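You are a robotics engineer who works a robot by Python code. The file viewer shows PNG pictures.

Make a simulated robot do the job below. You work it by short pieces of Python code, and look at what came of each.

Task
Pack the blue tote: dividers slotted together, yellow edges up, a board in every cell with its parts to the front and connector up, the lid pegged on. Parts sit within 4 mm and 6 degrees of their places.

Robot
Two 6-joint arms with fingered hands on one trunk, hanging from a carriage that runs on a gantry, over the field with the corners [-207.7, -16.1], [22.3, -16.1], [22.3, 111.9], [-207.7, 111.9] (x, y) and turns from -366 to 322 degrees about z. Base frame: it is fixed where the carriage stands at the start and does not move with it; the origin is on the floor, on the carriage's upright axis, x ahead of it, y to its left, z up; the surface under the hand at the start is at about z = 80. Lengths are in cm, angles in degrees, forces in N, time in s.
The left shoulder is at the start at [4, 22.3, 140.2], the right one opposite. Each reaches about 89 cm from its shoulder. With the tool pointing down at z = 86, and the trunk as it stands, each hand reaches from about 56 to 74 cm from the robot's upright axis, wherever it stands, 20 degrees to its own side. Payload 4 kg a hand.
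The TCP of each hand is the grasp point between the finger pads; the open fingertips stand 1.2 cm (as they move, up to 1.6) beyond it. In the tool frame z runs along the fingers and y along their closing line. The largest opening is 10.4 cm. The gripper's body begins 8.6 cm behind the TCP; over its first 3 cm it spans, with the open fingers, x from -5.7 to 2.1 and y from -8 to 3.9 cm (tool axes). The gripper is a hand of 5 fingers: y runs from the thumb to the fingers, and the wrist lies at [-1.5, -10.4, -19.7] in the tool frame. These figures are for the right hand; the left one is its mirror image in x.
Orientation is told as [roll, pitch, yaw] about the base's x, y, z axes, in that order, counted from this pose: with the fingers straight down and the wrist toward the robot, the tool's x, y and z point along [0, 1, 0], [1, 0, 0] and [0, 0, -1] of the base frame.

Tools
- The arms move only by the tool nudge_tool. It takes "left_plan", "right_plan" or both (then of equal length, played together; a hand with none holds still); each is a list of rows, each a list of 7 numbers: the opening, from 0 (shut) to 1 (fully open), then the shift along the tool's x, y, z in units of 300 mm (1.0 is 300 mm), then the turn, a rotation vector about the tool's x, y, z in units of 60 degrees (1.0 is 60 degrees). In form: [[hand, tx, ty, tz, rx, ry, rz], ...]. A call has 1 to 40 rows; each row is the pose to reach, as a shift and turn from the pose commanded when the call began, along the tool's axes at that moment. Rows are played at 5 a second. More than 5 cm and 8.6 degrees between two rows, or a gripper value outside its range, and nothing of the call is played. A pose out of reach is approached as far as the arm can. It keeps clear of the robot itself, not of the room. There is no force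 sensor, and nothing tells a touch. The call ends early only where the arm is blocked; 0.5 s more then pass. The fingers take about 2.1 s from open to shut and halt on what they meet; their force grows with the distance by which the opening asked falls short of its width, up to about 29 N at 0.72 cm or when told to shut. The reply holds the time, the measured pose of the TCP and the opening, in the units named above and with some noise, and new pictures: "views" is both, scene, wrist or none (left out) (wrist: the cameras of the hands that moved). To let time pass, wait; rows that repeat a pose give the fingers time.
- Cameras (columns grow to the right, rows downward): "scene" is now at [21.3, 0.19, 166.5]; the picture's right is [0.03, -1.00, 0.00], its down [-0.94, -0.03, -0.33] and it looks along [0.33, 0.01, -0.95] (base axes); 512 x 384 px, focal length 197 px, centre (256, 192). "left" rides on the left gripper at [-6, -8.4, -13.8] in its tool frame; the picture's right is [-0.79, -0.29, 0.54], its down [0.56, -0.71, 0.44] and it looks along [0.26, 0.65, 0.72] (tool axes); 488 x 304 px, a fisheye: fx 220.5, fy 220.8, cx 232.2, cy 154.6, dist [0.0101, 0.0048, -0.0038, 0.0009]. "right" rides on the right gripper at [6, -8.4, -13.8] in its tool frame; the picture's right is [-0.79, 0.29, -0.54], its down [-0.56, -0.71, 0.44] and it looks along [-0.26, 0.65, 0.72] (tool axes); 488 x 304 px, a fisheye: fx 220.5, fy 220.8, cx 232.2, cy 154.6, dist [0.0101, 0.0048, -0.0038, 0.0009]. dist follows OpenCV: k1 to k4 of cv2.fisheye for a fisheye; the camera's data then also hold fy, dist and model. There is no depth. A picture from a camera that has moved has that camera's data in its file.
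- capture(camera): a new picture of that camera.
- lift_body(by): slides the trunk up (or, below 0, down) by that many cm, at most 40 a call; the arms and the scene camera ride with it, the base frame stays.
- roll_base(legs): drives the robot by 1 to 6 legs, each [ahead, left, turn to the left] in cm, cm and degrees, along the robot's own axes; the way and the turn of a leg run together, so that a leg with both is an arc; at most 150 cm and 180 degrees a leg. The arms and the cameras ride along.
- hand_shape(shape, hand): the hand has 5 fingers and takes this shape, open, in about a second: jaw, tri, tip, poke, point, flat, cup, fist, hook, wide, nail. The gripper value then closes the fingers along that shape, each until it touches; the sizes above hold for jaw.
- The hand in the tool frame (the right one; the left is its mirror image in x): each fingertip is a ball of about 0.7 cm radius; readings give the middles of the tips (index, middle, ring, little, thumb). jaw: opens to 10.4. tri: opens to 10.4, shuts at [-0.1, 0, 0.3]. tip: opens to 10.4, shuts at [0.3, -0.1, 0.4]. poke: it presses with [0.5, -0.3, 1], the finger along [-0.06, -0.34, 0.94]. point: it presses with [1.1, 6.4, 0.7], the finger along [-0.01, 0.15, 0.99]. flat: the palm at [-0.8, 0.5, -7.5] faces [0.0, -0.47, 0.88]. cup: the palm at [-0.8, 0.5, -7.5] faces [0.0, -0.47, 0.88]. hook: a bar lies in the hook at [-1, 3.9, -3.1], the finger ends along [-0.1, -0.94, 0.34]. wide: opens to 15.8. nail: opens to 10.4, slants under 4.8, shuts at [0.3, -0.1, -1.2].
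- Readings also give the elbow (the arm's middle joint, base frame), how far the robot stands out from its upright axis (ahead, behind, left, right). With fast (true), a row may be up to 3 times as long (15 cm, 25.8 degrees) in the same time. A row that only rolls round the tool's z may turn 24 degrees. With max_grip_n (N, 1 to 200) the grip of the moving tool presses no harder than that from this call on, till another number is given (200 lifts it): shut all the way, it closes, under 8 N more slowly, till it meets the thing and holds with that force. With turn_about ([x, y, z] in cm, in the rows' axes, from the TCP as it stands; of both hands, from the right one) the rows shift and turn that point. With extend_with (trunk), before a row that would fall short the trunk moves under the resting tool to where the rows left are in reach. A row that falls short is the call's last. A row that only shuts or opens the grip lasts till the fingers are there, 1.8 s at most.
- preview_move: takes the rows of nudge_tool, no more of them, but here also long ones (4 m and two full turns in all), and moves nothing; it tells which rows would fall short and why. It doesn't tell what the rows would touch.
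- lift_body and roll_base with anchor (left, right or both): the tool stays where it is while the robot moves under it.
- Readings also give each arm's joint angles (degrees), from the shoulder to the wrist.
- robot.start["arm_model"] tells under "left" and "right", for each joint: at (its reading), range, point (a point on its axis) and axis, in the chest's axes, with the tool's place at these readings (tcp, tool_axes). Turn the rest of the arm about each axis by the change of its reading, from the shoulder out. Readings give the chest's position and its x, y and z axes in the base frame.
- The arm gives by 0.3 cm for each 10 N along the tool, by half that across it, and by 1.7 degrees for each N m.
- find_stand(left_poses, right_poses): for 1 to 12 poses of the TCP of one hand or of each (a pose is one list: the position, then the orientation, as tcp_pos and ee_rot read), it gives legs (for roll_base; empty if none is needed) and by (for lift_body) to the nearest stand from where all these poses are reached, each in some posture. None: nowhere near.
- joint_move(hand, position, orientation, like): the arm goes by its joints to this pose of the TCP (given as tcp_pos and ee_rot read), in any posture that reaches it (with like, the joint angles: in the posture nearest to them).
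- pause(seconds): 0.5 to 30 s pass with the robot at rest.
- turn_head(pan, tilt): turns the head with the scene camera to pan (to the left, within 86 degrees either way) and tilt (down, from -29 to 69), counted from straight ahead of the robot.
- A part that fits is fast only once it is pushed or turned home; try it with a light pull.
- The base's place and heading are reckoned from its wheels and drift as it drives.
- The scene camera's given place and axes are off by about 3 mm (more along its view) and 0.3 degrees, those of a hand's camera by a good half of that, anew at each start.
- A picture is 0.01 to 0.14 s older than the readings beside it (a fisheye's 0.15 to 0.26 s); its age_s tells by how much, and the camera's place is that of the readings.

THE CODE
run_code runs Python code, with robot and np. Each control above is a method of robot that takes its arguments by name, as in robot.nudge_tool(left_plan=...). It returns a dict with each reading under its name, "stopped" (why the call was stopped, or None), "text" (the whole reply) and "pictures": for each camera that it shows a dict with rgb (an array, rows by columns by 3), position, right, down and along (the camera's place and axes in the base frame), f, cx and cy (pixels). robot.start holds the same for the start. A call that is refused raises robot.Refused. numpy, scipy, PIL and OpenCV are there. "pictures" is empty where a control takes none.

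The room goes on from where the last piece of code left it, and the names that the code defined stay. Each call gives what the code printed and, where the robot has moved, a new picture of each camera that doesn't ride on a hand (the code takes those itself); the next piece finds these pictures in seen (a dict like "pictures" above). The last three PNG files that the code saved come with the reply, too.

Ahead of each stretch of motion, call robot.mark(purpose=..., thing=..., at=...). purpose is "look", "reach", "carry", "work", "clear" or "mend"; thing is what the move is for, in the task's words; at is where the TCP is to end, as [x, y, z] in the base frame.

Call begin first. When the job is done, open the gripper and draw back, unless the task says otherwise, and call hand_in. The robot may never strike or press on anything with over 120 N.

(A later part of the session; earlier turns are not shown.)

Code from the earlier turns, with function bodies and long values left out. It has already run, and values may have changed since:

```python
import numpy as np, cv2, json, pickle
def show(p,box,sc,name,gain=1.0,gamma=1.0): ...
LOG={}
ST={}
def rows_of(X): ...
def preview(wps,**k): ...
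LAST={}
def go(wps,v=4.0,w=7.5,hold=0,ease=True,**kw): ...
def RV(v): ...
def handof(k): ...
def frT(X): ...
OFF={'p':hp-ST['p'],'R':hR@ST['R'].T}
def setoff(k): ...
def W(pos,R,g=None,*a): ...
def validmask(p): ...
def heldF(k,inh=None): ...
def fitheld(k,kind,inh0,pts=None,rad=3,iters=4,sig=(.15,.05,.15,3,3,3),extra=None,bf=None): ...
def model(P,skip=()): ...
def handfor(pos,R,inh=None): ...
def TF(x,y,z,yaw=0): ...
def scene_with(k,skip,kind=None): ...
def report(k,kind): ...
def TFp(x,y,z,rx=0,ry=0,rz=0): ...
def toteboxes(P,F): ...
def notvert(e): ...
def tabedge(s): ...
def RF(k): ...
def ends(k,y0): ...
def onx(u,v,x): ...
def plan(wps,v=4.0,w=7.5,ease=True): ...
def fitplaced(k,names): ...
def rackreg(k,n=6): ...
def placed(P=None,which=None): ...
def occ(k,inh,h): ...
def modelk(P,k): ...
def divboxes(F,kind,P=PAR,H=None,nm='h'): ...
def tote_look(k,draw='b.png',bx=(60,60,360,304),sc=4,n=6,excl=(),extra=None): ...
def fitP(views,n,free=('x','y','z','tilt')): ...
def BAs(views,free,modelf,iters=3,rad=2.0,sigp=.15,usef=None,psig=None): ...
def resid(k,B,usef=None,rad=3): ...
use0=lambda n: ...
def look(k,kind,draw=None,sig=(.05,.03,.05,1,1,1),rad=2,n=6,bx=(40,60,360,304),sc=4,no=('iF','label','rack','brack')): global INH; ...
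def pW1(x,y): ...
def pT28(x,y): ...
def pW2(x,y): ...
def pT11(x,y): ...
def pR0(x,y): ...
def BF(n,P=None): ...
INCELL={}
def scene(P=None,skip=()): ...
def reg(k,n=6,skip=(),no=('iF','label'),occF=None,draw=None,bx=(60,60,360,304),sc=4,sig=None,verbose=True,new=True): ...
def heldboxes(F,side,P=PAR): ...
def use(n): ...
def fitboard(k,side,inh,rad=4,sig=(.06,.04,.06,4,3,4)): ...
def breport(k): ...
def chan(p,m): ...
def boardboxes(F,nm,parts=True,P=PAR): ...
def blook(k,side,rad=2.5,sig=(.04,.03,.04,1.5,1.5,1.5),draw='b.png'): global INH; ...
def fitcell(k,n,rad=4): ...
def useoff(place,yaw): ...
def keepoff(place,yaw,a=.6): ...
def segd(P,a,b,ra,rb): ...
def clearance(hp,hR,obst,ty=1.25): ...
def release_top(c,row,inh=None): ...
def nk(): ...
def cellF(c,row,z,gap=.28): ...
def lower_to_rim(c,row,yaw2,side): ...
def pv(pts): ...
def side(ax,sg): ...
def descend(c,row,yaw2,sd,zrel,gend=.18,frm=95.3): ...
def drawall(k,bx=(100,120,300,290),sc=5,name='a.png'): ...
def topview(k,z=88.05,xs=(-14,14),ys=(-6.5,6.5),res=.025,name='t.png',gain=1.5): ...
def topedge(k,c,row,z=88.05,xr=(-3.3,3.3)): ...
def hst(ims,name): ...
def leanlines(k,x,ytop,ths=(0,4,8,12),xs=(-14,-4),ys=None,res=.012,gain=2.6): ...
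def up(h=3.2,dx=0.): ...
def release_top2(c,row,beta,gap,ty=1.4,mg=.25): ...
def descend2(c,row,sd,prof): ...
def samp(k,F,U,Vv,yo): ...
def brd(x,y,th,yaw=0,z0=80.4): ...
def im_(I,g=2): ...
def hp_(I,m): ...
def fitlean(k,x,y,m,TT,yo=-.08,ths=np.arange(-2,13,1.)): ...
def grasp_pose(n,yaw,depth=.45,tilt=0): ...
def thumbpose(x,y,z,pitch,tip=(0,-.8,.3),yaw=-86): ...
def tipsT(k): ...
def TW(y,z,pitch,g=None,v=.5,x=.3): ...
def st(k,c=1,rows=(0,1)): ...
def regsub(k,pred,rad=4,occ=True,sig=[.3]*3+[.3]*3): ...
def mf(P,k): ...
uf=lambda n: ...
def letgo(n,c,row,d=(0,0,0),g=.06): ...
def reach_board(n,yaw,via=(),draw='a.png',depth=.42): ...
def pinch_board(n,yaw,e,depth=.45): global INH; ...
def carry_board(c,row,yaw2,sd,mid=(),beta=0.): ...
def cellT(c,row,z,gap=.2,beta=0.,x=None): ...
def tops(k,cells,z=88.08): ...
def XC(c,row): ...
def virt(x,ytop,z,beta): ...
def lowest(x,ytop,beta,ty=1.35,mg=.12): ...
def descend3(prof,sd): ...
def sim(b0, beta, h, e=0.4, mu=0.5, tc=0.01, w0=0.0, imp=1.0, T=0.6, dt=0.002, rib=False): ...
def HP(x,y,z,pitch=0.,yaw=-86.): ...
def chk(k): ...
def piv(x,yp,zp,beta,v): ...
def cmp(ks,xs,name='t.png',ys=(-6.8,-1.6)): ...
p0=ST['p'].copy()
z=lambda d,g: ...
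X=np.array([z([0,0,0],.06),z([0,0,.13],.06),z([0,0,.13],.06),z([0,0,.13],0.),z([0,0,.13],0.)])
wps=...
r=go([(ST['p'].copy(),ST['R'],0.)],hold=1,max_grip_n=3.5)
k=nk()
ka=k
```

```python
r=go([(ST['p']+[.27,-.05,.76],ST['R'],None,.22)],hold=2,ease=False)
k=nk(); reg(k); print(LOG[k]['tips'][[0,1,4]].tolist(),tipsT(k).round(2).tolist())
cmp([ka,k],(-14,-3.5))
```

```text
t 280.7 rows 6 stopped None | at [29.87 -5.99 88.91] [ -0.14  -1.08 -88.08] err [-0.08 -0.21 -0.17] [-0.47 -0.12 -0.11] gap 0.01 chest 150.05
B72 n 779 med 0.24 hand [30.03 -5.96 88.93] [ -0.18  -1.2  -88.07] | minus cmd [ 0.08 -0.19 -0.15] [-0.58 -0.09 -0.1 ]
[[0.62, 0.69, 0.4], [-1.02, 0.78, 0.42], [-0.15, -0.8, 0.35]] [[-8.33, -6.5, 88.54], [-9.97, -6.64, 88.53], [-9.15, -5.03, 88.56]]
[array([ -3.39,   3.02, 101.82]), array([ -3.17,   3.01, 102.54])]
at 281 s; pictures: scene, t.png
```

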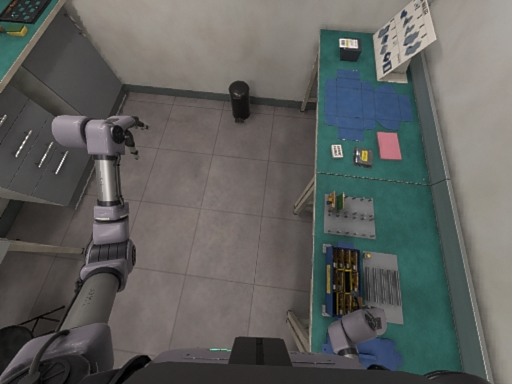

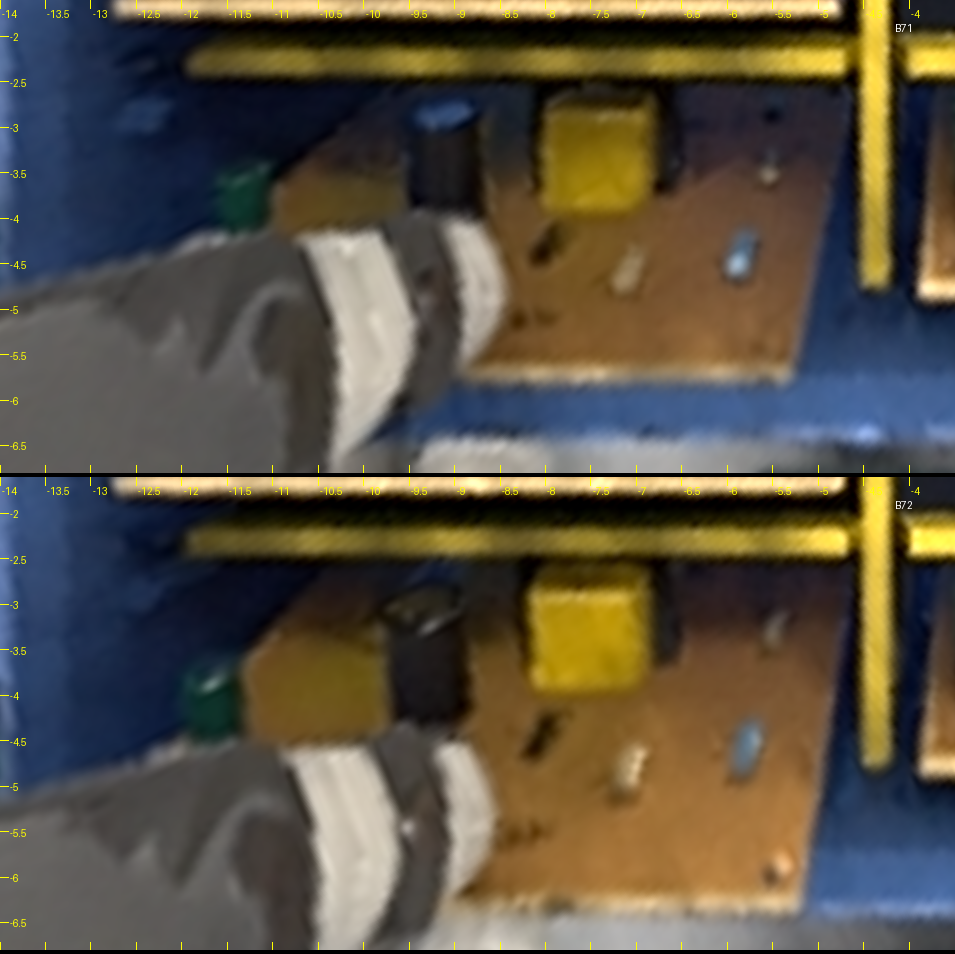

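```python
r=go([(ST['p']+[.08,.03,-.98],ST['R'],None,2.)],hold=1,ease=False)
r=go([(ST['p'].copy(),ST['R'],.21)],hold=2)
k=nk(); reg(k); print(tipsT(k).round(2).tolist())
cmp([k],(-14,-3.5)); print(np.round(topedge(k,0,3,z=88.08).T,2)); tops(k,[(1,3),(1,1),(0,1),(0,2),(0,3)])
```

```text
t 281.3 rows 2 stopped None | at [29.97 -6.13 88.15] [ -0.    -1.12 -88.04] err [-0.06 -0.39  0.05] [-0.5  -0.26 -0.06] gap 0.01 chest 150.06
t 283.1 rows 3 stopped None | at [30.06 -6.06 88.08] [ -0.02  -1.03 -88.09] err [ 0.03 -0.32 -0.02] [-0.41 -0.24 -0.11] gap 2.26 chest 150.05
B73 n 783 med 0.28 hand [30.17 -5.97 88.04] [ -0.16  -1.2  -88.06] | minus cmd [ 0.14 -0.23 -0.06] [-0.58 -0.1  -0.08]
[[-8.08, -7.59, 87.68], [-9.71, -7.68, 87.67], [-8.88, -3.93, 87.73]]
[array([ -3.04,   3.01, 101.64])]
[[ 0.9   1.3   1.7   2.1   2.5   2.9 ]
 [-0.02 -0.02 -0.02 -0.02 -0.02 -0.  ]]
[(1, 3, 14, -4.75, 'lean -0.4'), (1, 1, 16, 1.47, 'lean 5.3'), (0, 1, 15, 1.38, 'lean 3.9'), (0, 2, 13, -1.66, 'lean 2.0'), (0, 3, 6, -4.87, 'lean -1.8')] camera [ -3.    3.  101.6]
at 283 s; pictures: scene, t.png
```

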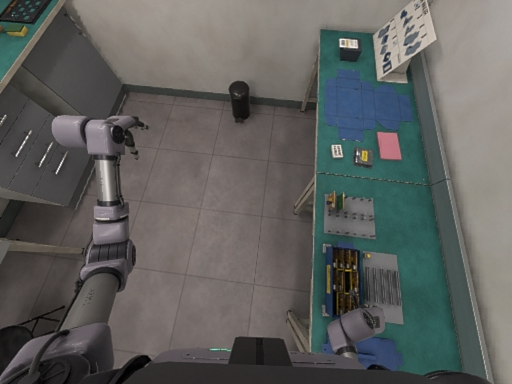

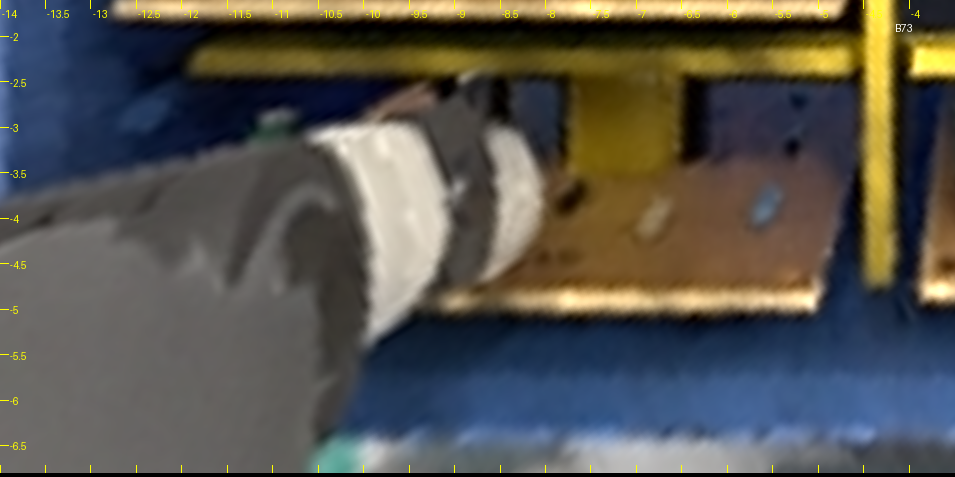

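```python
r=go([(ST['p']+[0,.55,.2],ST['R'],None,.4)],hold=2,ease=False)
k=nk(); reg(k); print(tipsT(k).round(2).tolist())
cmp(['B73',k],(-14,-3.5)); print(np.round(topedge(k,0,3,z=88.08).T,2))
```

```text
t 284.0 rows 4 stopped None | at [30.01 -5.47 88.17] [ -0.02  -1.03 -88.1 ] err [-0.02 -0.28 -0.13] [-0.41 -0.25 -0.13] gap 2.26 chest 150.05
B74 n 788 med 0.27 hand [30.12 -5.37 88.18] [ -0.11  -1.18 -88.1 ] | minus cmd [ 0.09 -0.18 -0.12] [-0.56 -0.16 -0.12]
[[-8.13, -6.99, 87.82], [-9.77, -7.07, 87.8], [-8.93, -3.32, 87.87]]
[array([ -3.04,   3.01, 101.64]), array([ -3.1 ,   3.6 , 101.79])]
[[0.9  1.3  1.7  2.1  2.5  2.9 ]
 [0.62 0.62 0.62 0.62 0.62 0.62]]
at 284 s; pictures: scene, t.png
```

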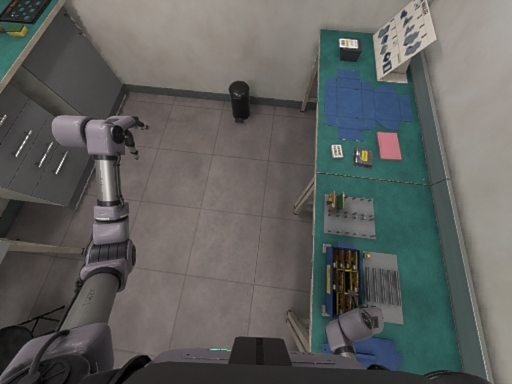

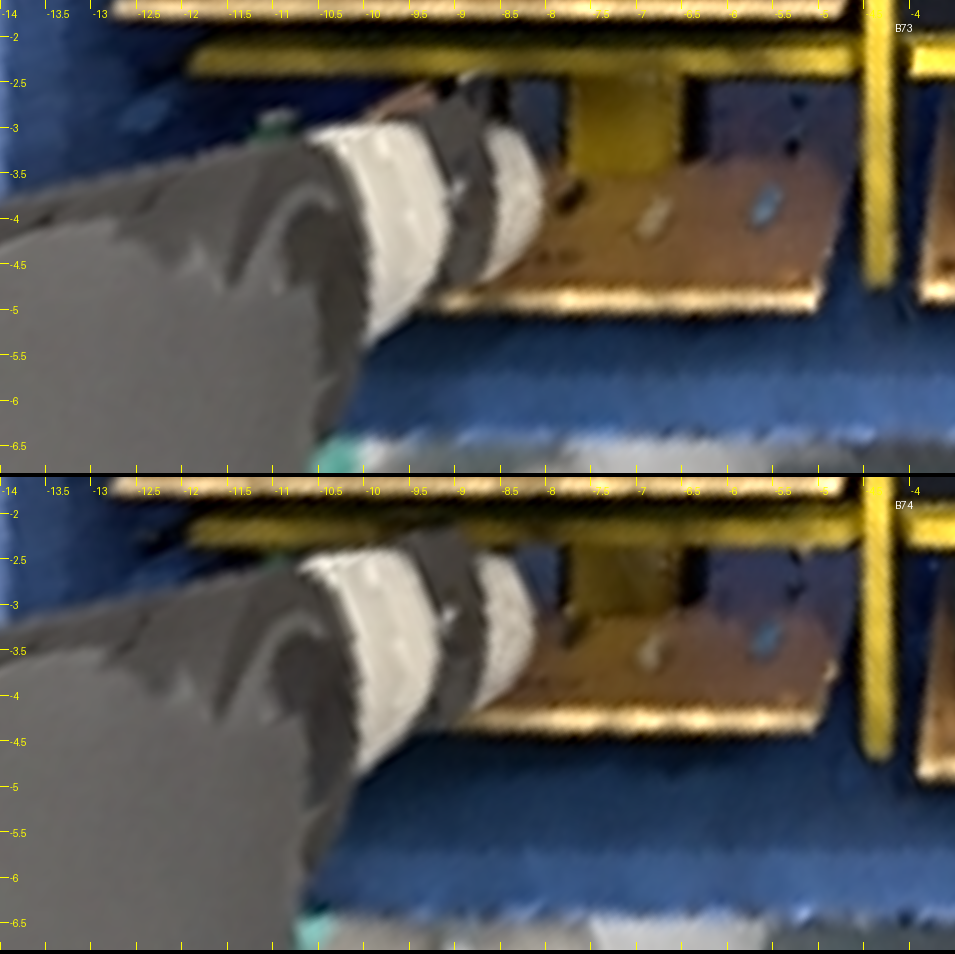

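```python
OFF['p']=np.array([.11,-.2,-.12])
robot.mark(purpose='mend',thing='board',at=list(map(float,frT([-8.95,-5.78,88.42]))))
r=go([W(*HP(-8.95,-5.78,88.44,-1,-88),None,.5)],ease=False)
r=go([(ST['p'].copy(),ST['R'],0.)],hold=1,max_grip_n=3.5)
k=nk(); reg(k); print(LOG[k]['tips'][[0,1,4]].tolist(),tipsT(k).round(2).tolist()); ka=k
r=go([(ST['p']+[0,-.06,.58],ST['R'],None,.2)],hold=2,ease=False)
k=nk(); reg(k); print(LOG[k]['tips'][[0,1,4]].tolist(),tipsT(k).round(2).tolist())
cmp([ka,k],(-14,-3.5)); hst([show(LOG[q],(170,150,260,240),6,None,gain=1.8) for q in('B68','B72',k)],'a.png')
```

```text
t 284.7 rows 2 stopped None | at [29.94 -6.04 88.51] [  0.02  -0.52 -88.01] err [-0.01 -0.32 -0.05] [-0.08 -0.2  -0.13] gap 2.26 chest 150.05
t 286.4 rows 2 stopped None | at [29.94 -5.99 88.53] [  0.01  -0.53 -87.98] err [-0.01 -0.27 -0.03] [-0.09 -0.19 -0.1 ] gap 0.06 chest 150.05
B75 n 792 med 0.26 hand [30.05 -5.97 88.54] [ -0.18  -0.69 -88.06] | minus cmd [ 0.1  -0.25 -0.02] [-0.25 -0.   -0.18]
[[0.66, 0.76, 0.39], [-1.04, 0.62, 0.32], [-0.03, -0.82, 0.25]] [[-8.27, -6.57, 88.15], [-9.97, -6.49, 88.23], [-9.01, -5.02, 88.28]]
t 287.7 rows 5 stopped None | at [29.77 -6.19 89.05] [ -0.03  -0.55 -87.97] err [-0.18 -0.41 -0.09] [-0.11 -0.15 -0.09] gap 0.01 chest 150.05
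B76 n 780 med 0.23 hand [30.   -6.03 89.06] [ -0.22  -0.7  -88.05] | minus cmd [ 0.05 -0.25 -0.08] [-0.27  0.04 -0.18]
[[0.6, 0.71, 0.3], [-1.04, 0.62, 0.32], [0.0, -0.65, 0.32]] [[-8.39, -6.58, 88.76], [-10.03, -6.55, 88.75], [-9.03, -5.25, 88.73]]
[array([ -3.15,   2.88, 102.22]), array([ -3.19,   2.83, 102.73])]
at 288 s; pictures: scene, t.png, a.png
```

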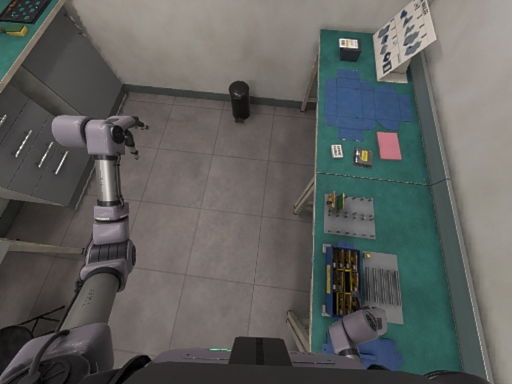

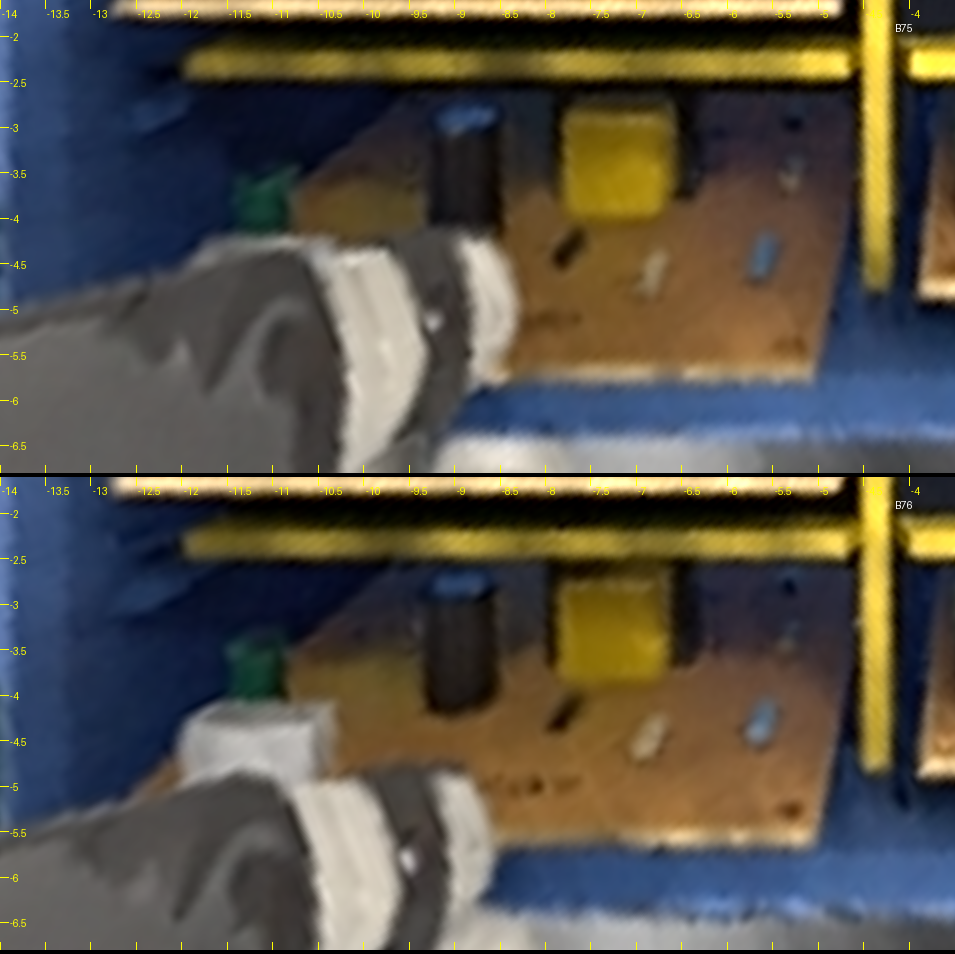

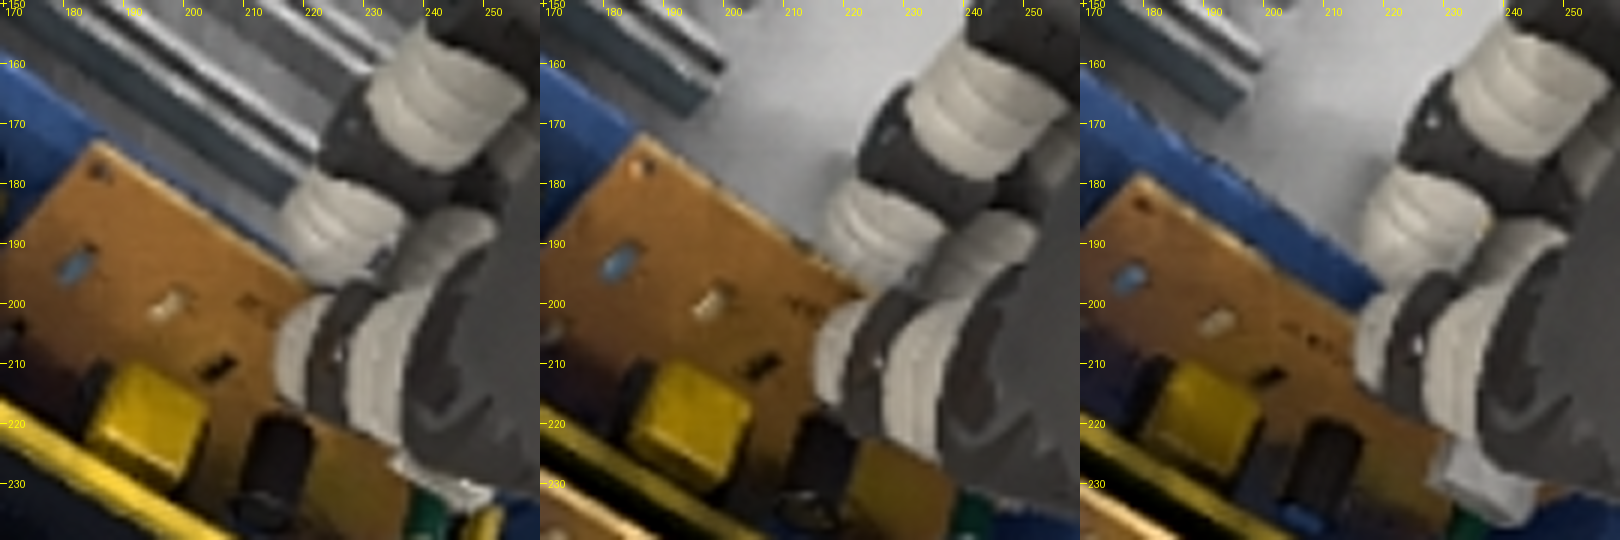

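```python
OFF['p']=np.array([.1,-.22,-.05])
r=go([W(*HP(-8.95,-5.35,89.0,-1,-88),.25,.3),W(*HP(-8.95,-5.3,89.0,-1,-88),None,.03),W(*HP(-8.95,-5.3,88.4,-1,-88),None,.5),W(*HP(-8.95,-5.75,88.27,-1,-88),None,.5)],ease=False)
r=go([(ST['p'].copy(),ST['R'],0.)],hold=1,max_grip_n=3.5)
k=nk(); reg(k); print(LOG[k]['tips'][[0,1,4]].tolist(),tipsT(k).round(2).tolist()); ka=k
hst([show(LOG[q],(170,150,260,240),6,None,gain=1.8) for q in('B67','B71',k)],'a.png'); print([handof(q)[0][2].round(2) for q in('B67','B71','B75',k)])
```

```text
t 289.5 rows 6 stopped None | at [29.99 -6.03 88.14] [  0.56  -0.98 -88.11] err [ 0.04 -0.36 -0.18] [-0.23 -0.56 -0.28] gap 2.85 chest 150.05
t 291.2 rows 2 stopped None | at [30.04 -6.1  88.16] [  0.49  -0.99 -88.07] err [ 0.09 -0.43 -0.16] [-0.24 -0.49 -0.24] gap 0.0 chest 150.05
B77 n 788 med 0.28 hand [30.19 -6.06 88.26] [  0.34  -1.25 -88.05] | minus cmd [ 0.23 -0.39 -0.06] [-0.51 -0.34 -0.23]
[[0.55, 0.47, 0.54], [-1.01, 0.54, 0.44], [0.08, -0.99, 0.31]] [[-8.25, -6.38, 87.74], [-9.81, -6.5, 87.83], [-8.77, -4.93, 87.93]]
[np.float64(88.36), np.float64(88.22), np.float64(88.54), np.float64(88.26)]
at 291 s; pictures: scene, a.png
```

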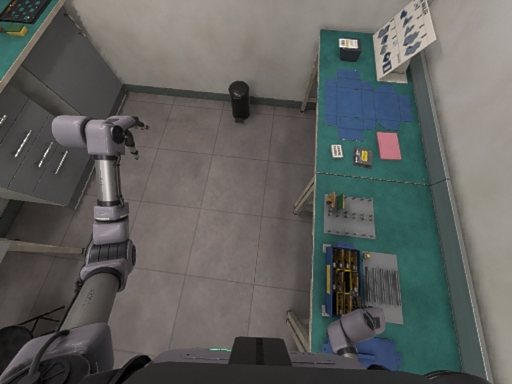

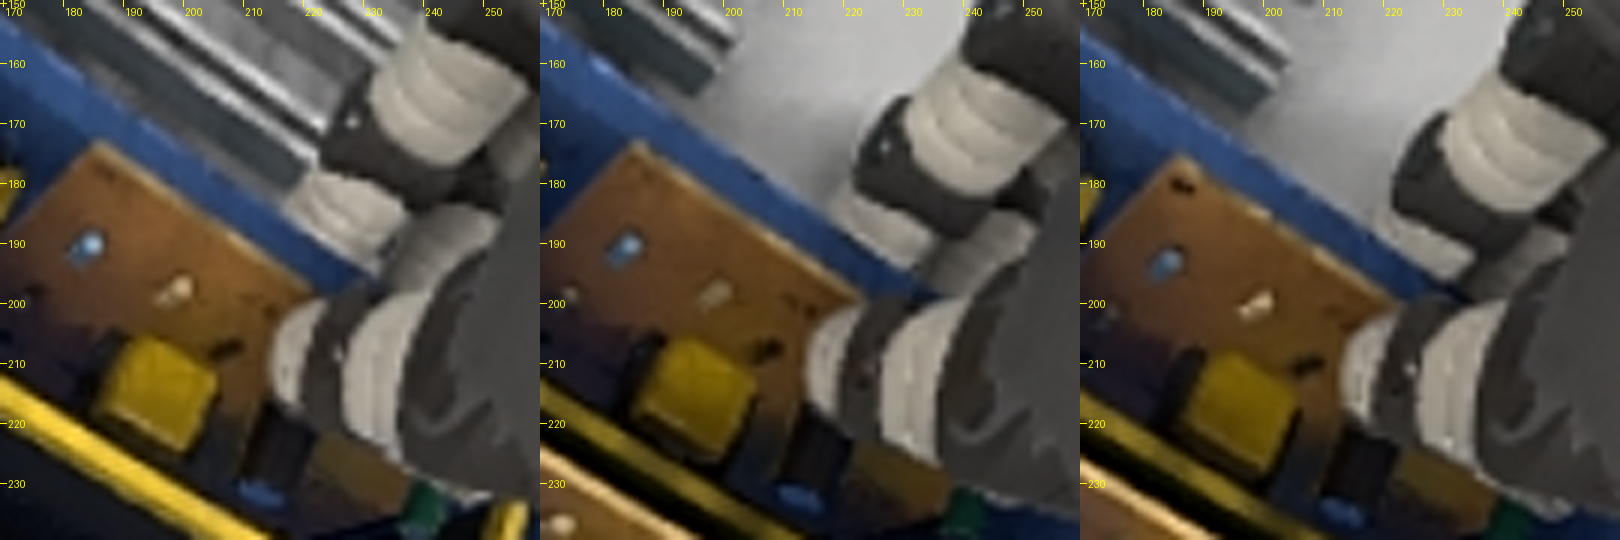

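```python
r=go([(ST['p']+[0,0,.8],ST['R'],None,.22)],hold=2,ease=False)
k=nk(); reg(k); print(tipsT(k).round(2).tolist()); ka=k
r=go([(ST['p']+[0,0,-1.6],ST['R'],None,3.)],hold=2,ease=False)
k=nk(); reg(k); print(tipsT(k).round(2).tolist())
cmp([ka,k],(-14,-3.5))
```

```text
t 292.6 rows 6 stopped None | at [29.91 -6.   88.85] [  0.47  -1.09 -88.21] err [-0.05 -0.33 -0.27] [-0.34 -0.47 -0.38] gap 0.0 chest 150.05
B78 n 772 med 0.25 hand [30.09 -6.08 88.87] [  0.28  -1.1  -87.84] | minus cmd [ 0.13 -0.41 -0.25] [-0.36 -0.28 -0.02]
[[-8.35, -6.4, 88.35], [-9.87, -6.47, 88.48], [-8.88, -4.95, 88.54]]
t 293.5 rows 3 stopped None | at [29.95 -6.25 87.66] [  0.63  -1.25 -88.12] err [-0.01 -0.58  0.14] [-0.5  -0.64 -0.29] gap 0.0 chest 150.03
B79 n 780 med 0.31 hand [30.11 -6.18 87.72] [  0.37  -1.15 -87.85] | minus cmd [ 0.15 -0.51  0.2 ] [-0.41 -0.37 -0.02]
[[-8.31, -6.39, 87.33], [-9.9, -6.65, 87.42], [-8.94, -4.99, 87.33]]
[array([ -3.26,   2.89, 102.54]), array([ -3.26,   2.8 , 101.39])]
at 294 s; pictures: scene, t.png
```

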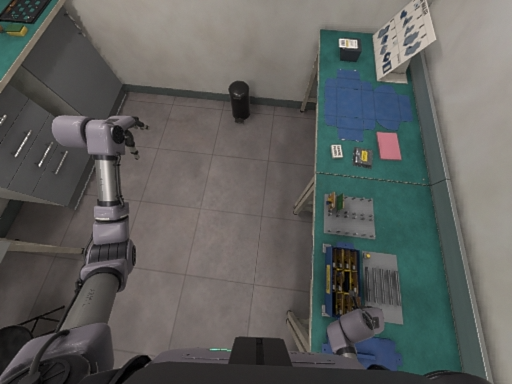

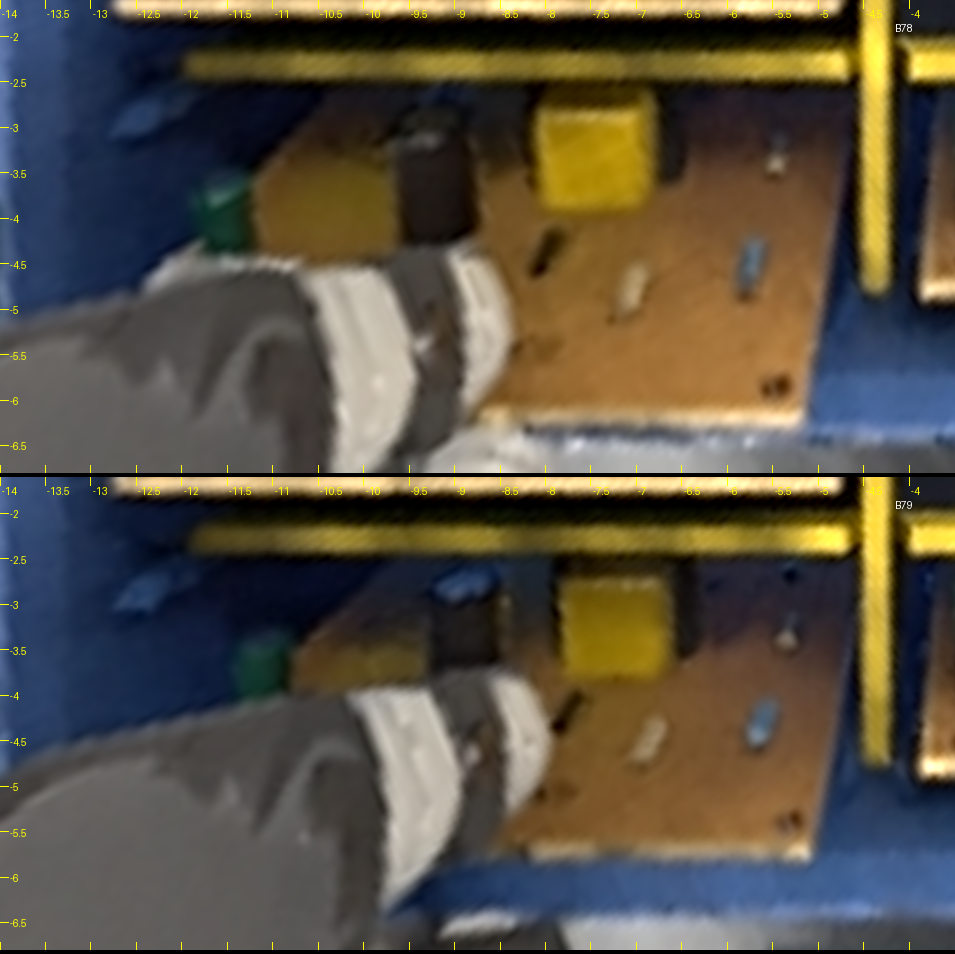

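```python
r=go([(ST['p'].copy(),ST['R'],.25)])
r=go([(ST['p']+[0,.45,1.3],ST['R'],None,.7)],hold=2,ease=False)
k=nk(); reg(k); print(tipsT(k).round(2).tolist())
cmp(['B74',k],(-14,-3.5)); print(np.round(topedge(k,0,3,z=88.08).T,2))
```

```text
t 295.2 rows 1 stopped None | at [30.15 -6.04 87.4 ] [  0.54  -1.15 -88.06] err [ 0.19 -0.37 -0.12] [-0.4  -0.54 -0.22] gap 2.69 chest 150.02
t 296.1 rows 4 stopped None | at [29.99 -5.5  88.59] [  0.53  -1.   -87.98] err [ 0.03 -0.28 -0.23] [-0.26 -0.52 -0.15] gap 2.64 chest 150.02
B80 n 798 med 0.27 hand [30.13 -5.49 88.71] [  0.34  -1.06 -87.81] | minus cmd [ 0.18 -0.27 -0.11] [-0.32 -0.34  0.02]
[[-8.07, -7.3, 88.3], [-9.75, -7.43, 88.33], [-8.88, -3.32, 88.36]]
[array([ -3.1 ,   3.6 , 101.79]), array([ -3.23,   3.47, 102.39])]
[[0.9  1.3  1.7  2.5  2.9 ]
 [0.52 0.52 0.5  0.52 0.52]]
at 296 s; pictures: scene, t.png
```

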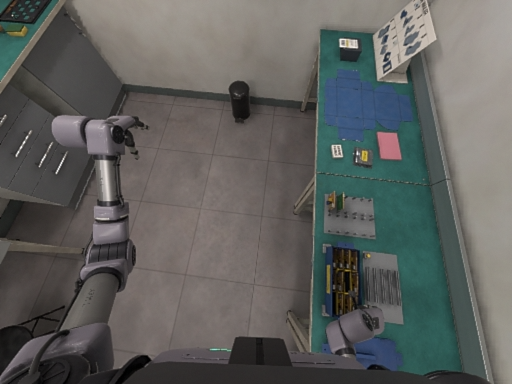

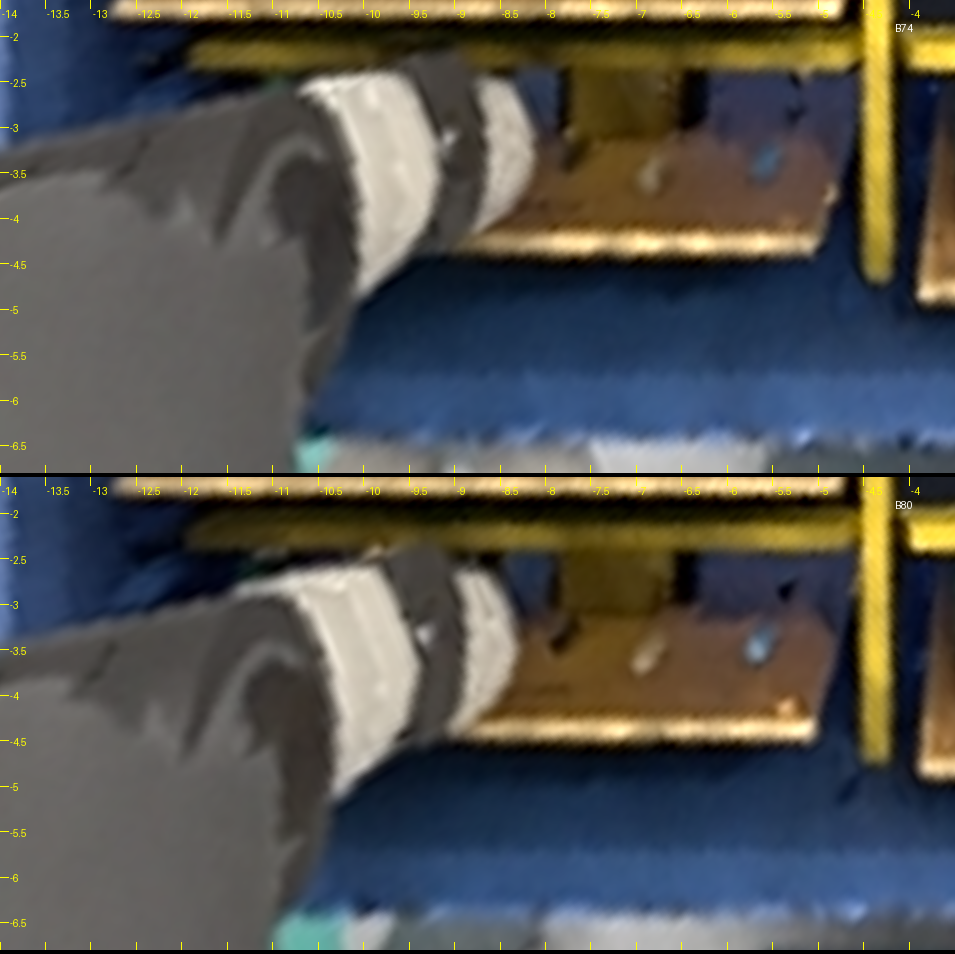

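```python
robot.mark(purpose='mend',thing='board',at=list(map(float,frT([-8.9,-5.75,88.38]))))
r=go([(ST['p']+[0,-.1,-.38],ST['R'],None,.4),(ST['p']+[0,-.4,-.38],ST['R'],None,.4)],hold=2,ease=False)
k=nk(); reg(k); print(tipsT(k).round(2).tolist())
```

```text
t 297.0 rows 4 stopped None | at [29.96 -5.8  88.28] [  0.53  -0.99 -87.98] err [-0.   -0.18 -0.16] [-0.24 -0.52 -0.15] gap 2.64 chest 150.01
B81 n 787 med 0.27 hand [30.07 -5.78 88.32] [  0.37  -1.03 -87.85] | minus cmd [ 0.12 -0.16 -0.12] [-0.29 -0.36 -0.02]
[[-8.14, -7.59, 87.91], [-9.81, -7.71, 87.94], [-8.94, -3.6, 87.97]]
at 297 s; pictures: scene
```

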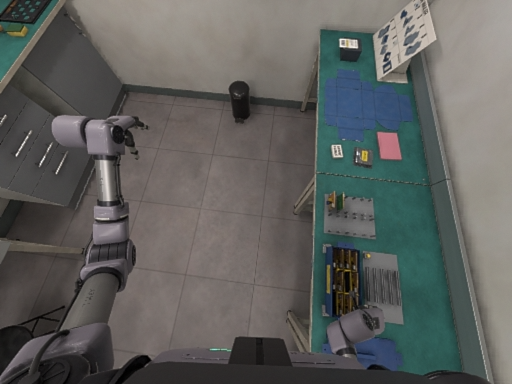

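```python
p1=ST['p']+[0,-.08,.16]
r=go([(p1,ST['R'],0.,3.)],ease=False,max_grip_n=3.5)
r=go([(p1,ST['R'],0.)],hold=6,ease=False) if r['right_finger_gap']>.3 else r
k=nk(); reg(k); print(LOG[k]['tips'][[0,1,4]].tolist(),tipsT(k).round(2).tolist()); ka=k
z_=handof(k)[0][2]
if 88.3<z_<88.48:
    r=go([(ST['p']+[0,-.05,.6],ST['R'],None,.2)],hold=2,ease=False)
    k=nk(); reg(k); print(tipsT(k).round(2).tolist())
    cmp([ka,k],(-14,-3.5)); hst([show(LOG[q],(170,150,260,240),6,None,gain=1.8) for q in('B68','B78',k)],'a.png')
```

```text
t 297.7 rows 1 stopped None | at [30.03 -5.91 88.36] [  0.51  -1.02 -88.08] err [ 0.07 -0.21 -0.24] [-0.27 -0.51 -0.25] gap 1.31 chest 150.01
t 299.6 rows 7 stopped None | at [30.04 -5.91 88.37] [  0.52  -1.   -88.08] err [ 0.08 -0.21 -0.23] [-0.25 -0.52 -0.25] gap 0.01 chest 150.01
B82 n 795 med 0.27 hand [30.07 -5.89 88.43] [  0.32  -1.02 -87.83] | minus cmd [ 0.11 -0.19 -0.17] [-0.28 -0.31 -0.  ]
[[0.68, 0.77, 0.36], [-0.99, 0.7, 0.39], [-0.06, -0.85, 0.21]] [[-8.23, -6.5, 88.08], [-9.9, -6.49, 88.04], [-9.03, -4.9, 88.2]]
t 300.6 rows 5 stopped None | at [29.99 -6.   88.99] [  0.48  -1.1  -87.98] err [ 0.03 -0.24 -0.21] [-0.35 -0.48 -0.15] gap 0.01 chest 150.01
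B83 n 778 med 0.26 hand [30.12 -5.98 89.02] [  0.29  -1.02 -87.81] | minus cmd [ 0.17 -0.23 -0.18] [-0.28 -0.29  0.02]
[[-8.25, -6.51, 88.68], [-9.84, -6.58, 88.64], [-8.97, -4.99, 88.79]]
[array([ -3.29,   3.06, 102.11]), array([ -3.23,   2.97, 102.7 ])]
at 301 s; pictures: scene, t.png, a.png
```

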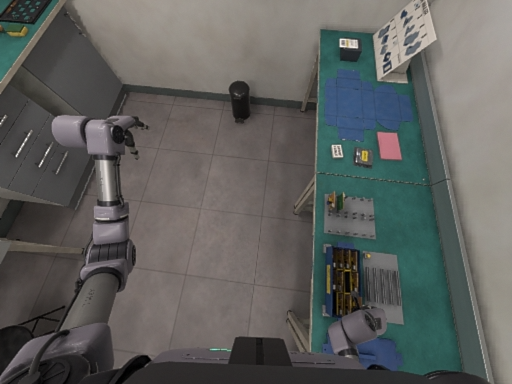

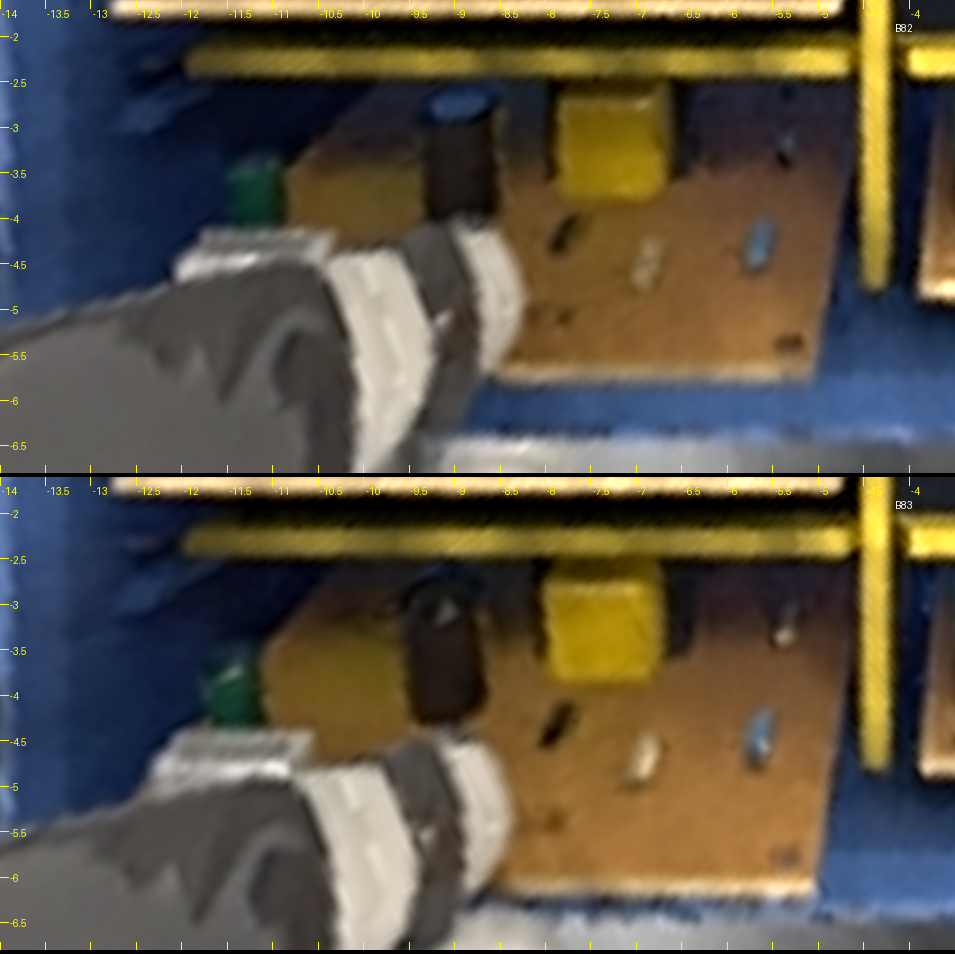

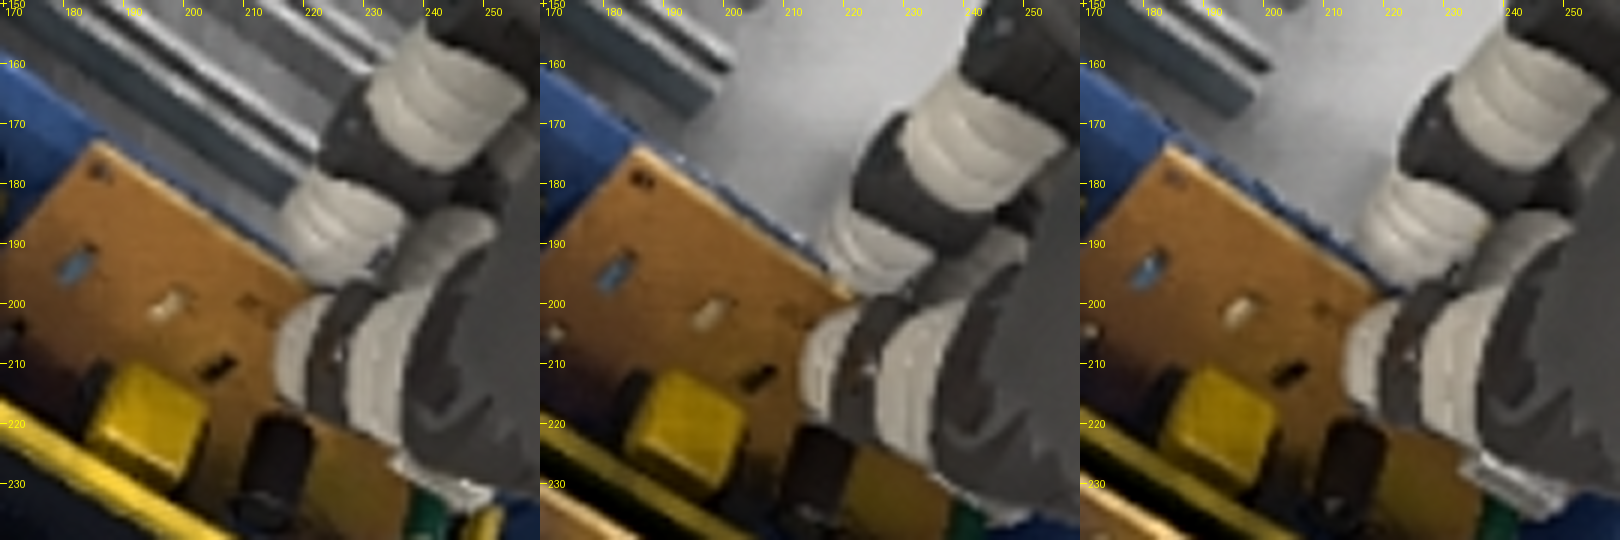

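```python
r=go([(ST['p']+[0,0,-1.08],ST['R'],None,3.)],hold=2,ease=False)
k=nk(); reg(k); ka=k
r=go([(ST['p'].copy(),ST['R'],.25)])
r=go([(ST['p']+[0,.4,.9],ST['R'],None,.7)],hold=2,ease=False)
k=nk(); reg(k); print(tipsT(k).round(2).tolist())
cmp([ka,k],(-14,-3.5)); print(np.round(topedge(k,0,3,z=88.08).T,2)); tops(k,[(1,3),(1,1),(0,1),(0,2),(0,3)])
```

```text
t 301.3 rows 3 stopped None | at [30.05 -6.01 88.11] [  0.62  -0.99 -87.96] err [ 0.09 -0.26 -0.01] [-0.24 -0.61 -0.13] gap 0.01 chest 150.02
B84 n 792 med 0.28 hand [30.2  -5.97 88.22] [  0.4   -1.03 -87.89] | minus cmd [ 0.24 -0.22  0.1 ] [-0.29 -0.4  -0.06]
t 302.8 rows 1 stopped None | at [30.   -5.95 88.1 ] [  0.5   -0.97 -88.01] err [ 0.05 -0.2  -0.02] [-0.22 -0.49 -0.18] gap 2.4 chest 150.01
t 303.7 rows 4 stopped None | at [30.01 -5.53 88.91] [  0.5   -1.02 -88.03] err [ 0.05 -0.18 -0.11] [-0.28 -0.5  -0.2 ] gap 2.43 chest 150.01
B85 n 801 med 0.25 hand [30.1  -5.56 88.96] [  0.3   -1.07 -87.88] | minus cmd [ 0.14 -0.21 -0.06] [-0.33 -0.3  -0.05]
[[-8.13, -7.42, 88.61], [-9.84, -7.46, 88.59], [-9.05, -3.24, 88.67]]
[array([ -3.17,   2.98, 101.91]), array([ -3.25,   3.4 , 102.63])]
[]
[(1, 3, 15, -4.75, 'lean -0.4'), (1, 1, 16, 1.48, 'lean 5.4'), (0, 1, 16, 1.38, 'lean 3.9'), (0, 2, 14, -1.66, 'lean 2.0')] camera [ -3.3   3.4 102.6]
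at 304 s; pictures: scene, t.png
```

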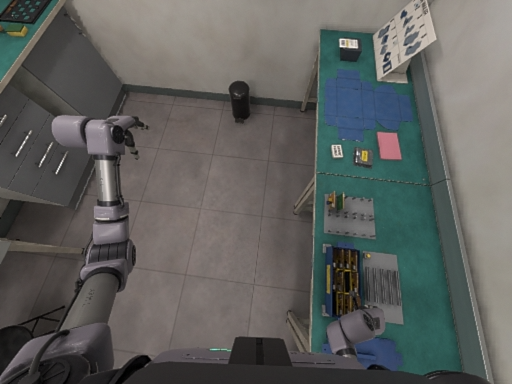

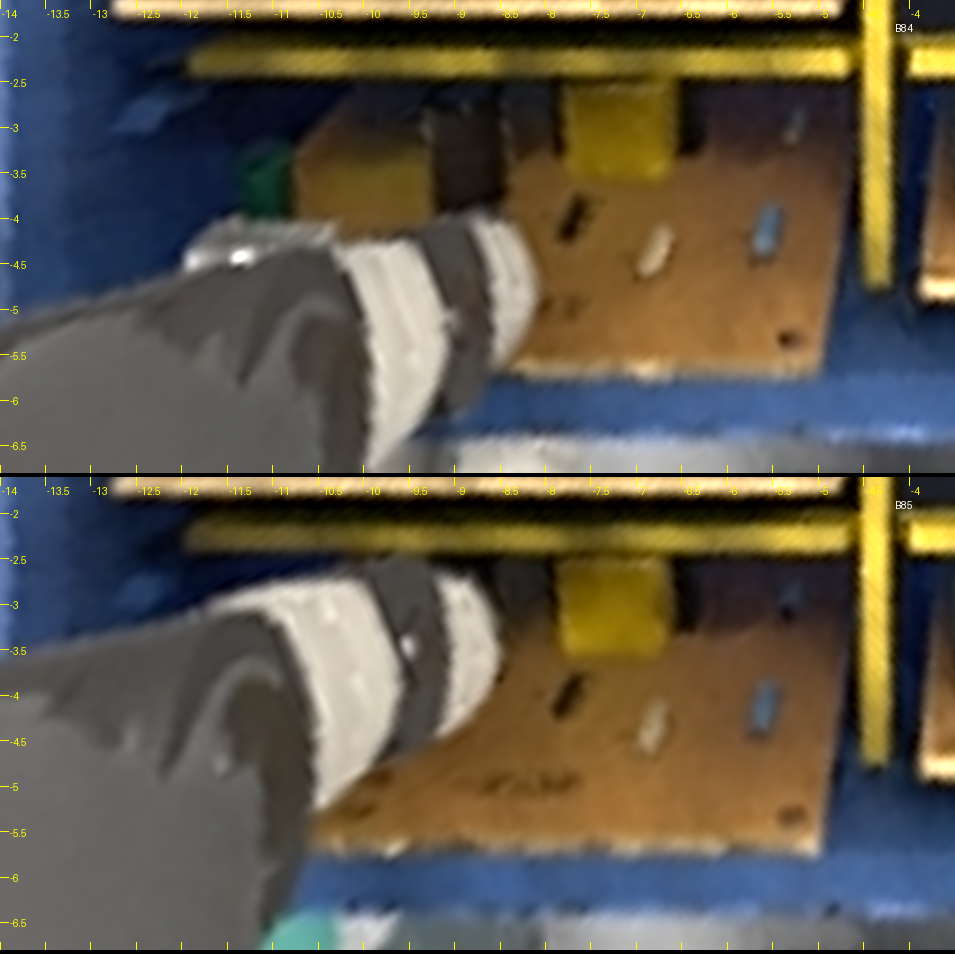

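```python
OFF['p']=np.array([.14,-.25,-.08]); tip=LOG[k]['tips'][4]; print(tip)
def TP(x,y,z,v,pitch=-1): return W(*thumbpose(x,y,z,pitch,tip,yaw=-88),None,v)
robot.mark(purpose='mend',thing='board',at=list(map(float,thumbpose(-11.3,-4.5,87.85,-1,tip,yaw=-88)[0])))
r=go([TP(-11.3,-4.4,88.6,1.2),TP(-11.3,-4.5,87.88,.4)],hold=2,ease=False)
k=nk(); reg(k); print(LOG[k]['tips'][[0,1,4]].tolist(),tipsT(k).round(2).tolist()); ka=k
cmp(['B85',k],(-14,-3.5))
```

```text
[-0.06 -2.19  0.25]
t 305.4 rows 6 stopped None | at [27.59 -6.99 88.14] [  0.22  -0.75 -87.98] err [-0.11 -0.42 -0.11] [-0.07 -0.55 -0.03] gap 2.72 chest 150.01
B86 n 700 med 0.27 hand [27.87 -6.86 88.21] [ -0.07  -0.82 -87.8 ] | minus cmd [ 0.17 -0.29 -0.04] [-0.15 -0.25  0.16]
[[0.7, 2.02, 0.39], [-1.01, 2.0, 0.4], [-0.02, -2.24, 0.28]] [[-10.36, -8.72, 87.85], [-12.07, -8.76, 87.84], [-11.24, -4.49, 87.9]]
[array([ -3.25,   3.4 , 102.63]), array([ -5.4 ,   2.05, 101.88])]
at 305 s; pictures: scene, t.png
```

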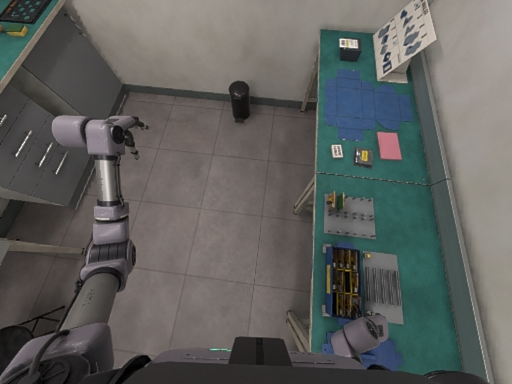

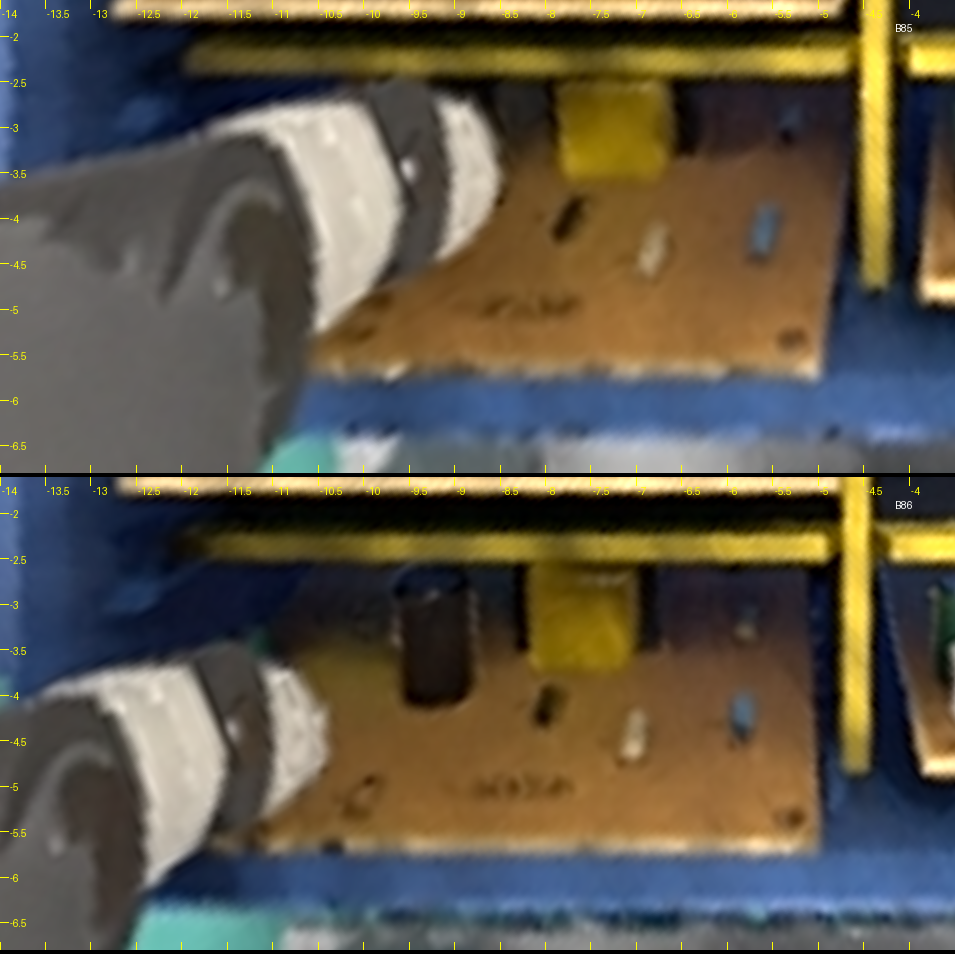

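```python
p0=ST['p'].copy(); R0_=ST['R'].copy()
r=go([(p0+[0,-.05,-.25],R0_,None,.25),(p0+[0,.5,-.22],R0_,None,.28),(p0+[.3,1.,.7],R0_,None,.6)],hold=2,ease=False)
k=nk(); reg(k); print(tipsT(k).round(2).tolist())
cmp([ka,k],(-14,-3.5)); print(np.round(topedge(k,0,3,z=88.08).T,2))
```

```text
t 307.1 rows 7 stopped None | at [27.97 -5.83 88.76] [ -0.03  -0.93 -88.01] err [-0.03 -0.26 -0.19] [-0.26 -0.3  -0.06] gap 2.42 chest 150.01
B87 n 758 med 0.24 hand [28.08 -5.81 88.81] [ -0.09  -0.99 -87.82] | minus cmd [ 0.07 -0.23 -0.14] [-0.32 -0.24  0.13]
[[-10.15, -7.66, 88.45], [-11.86, -7.71, 88.44], [-11.01, -3.58, 88.41]]
[array([ -5.4 ,   2.05, 101.88]), array([ -5.18,   3.14, 102.45])]
[]
at 307 s; pictures: scene, t.png
```

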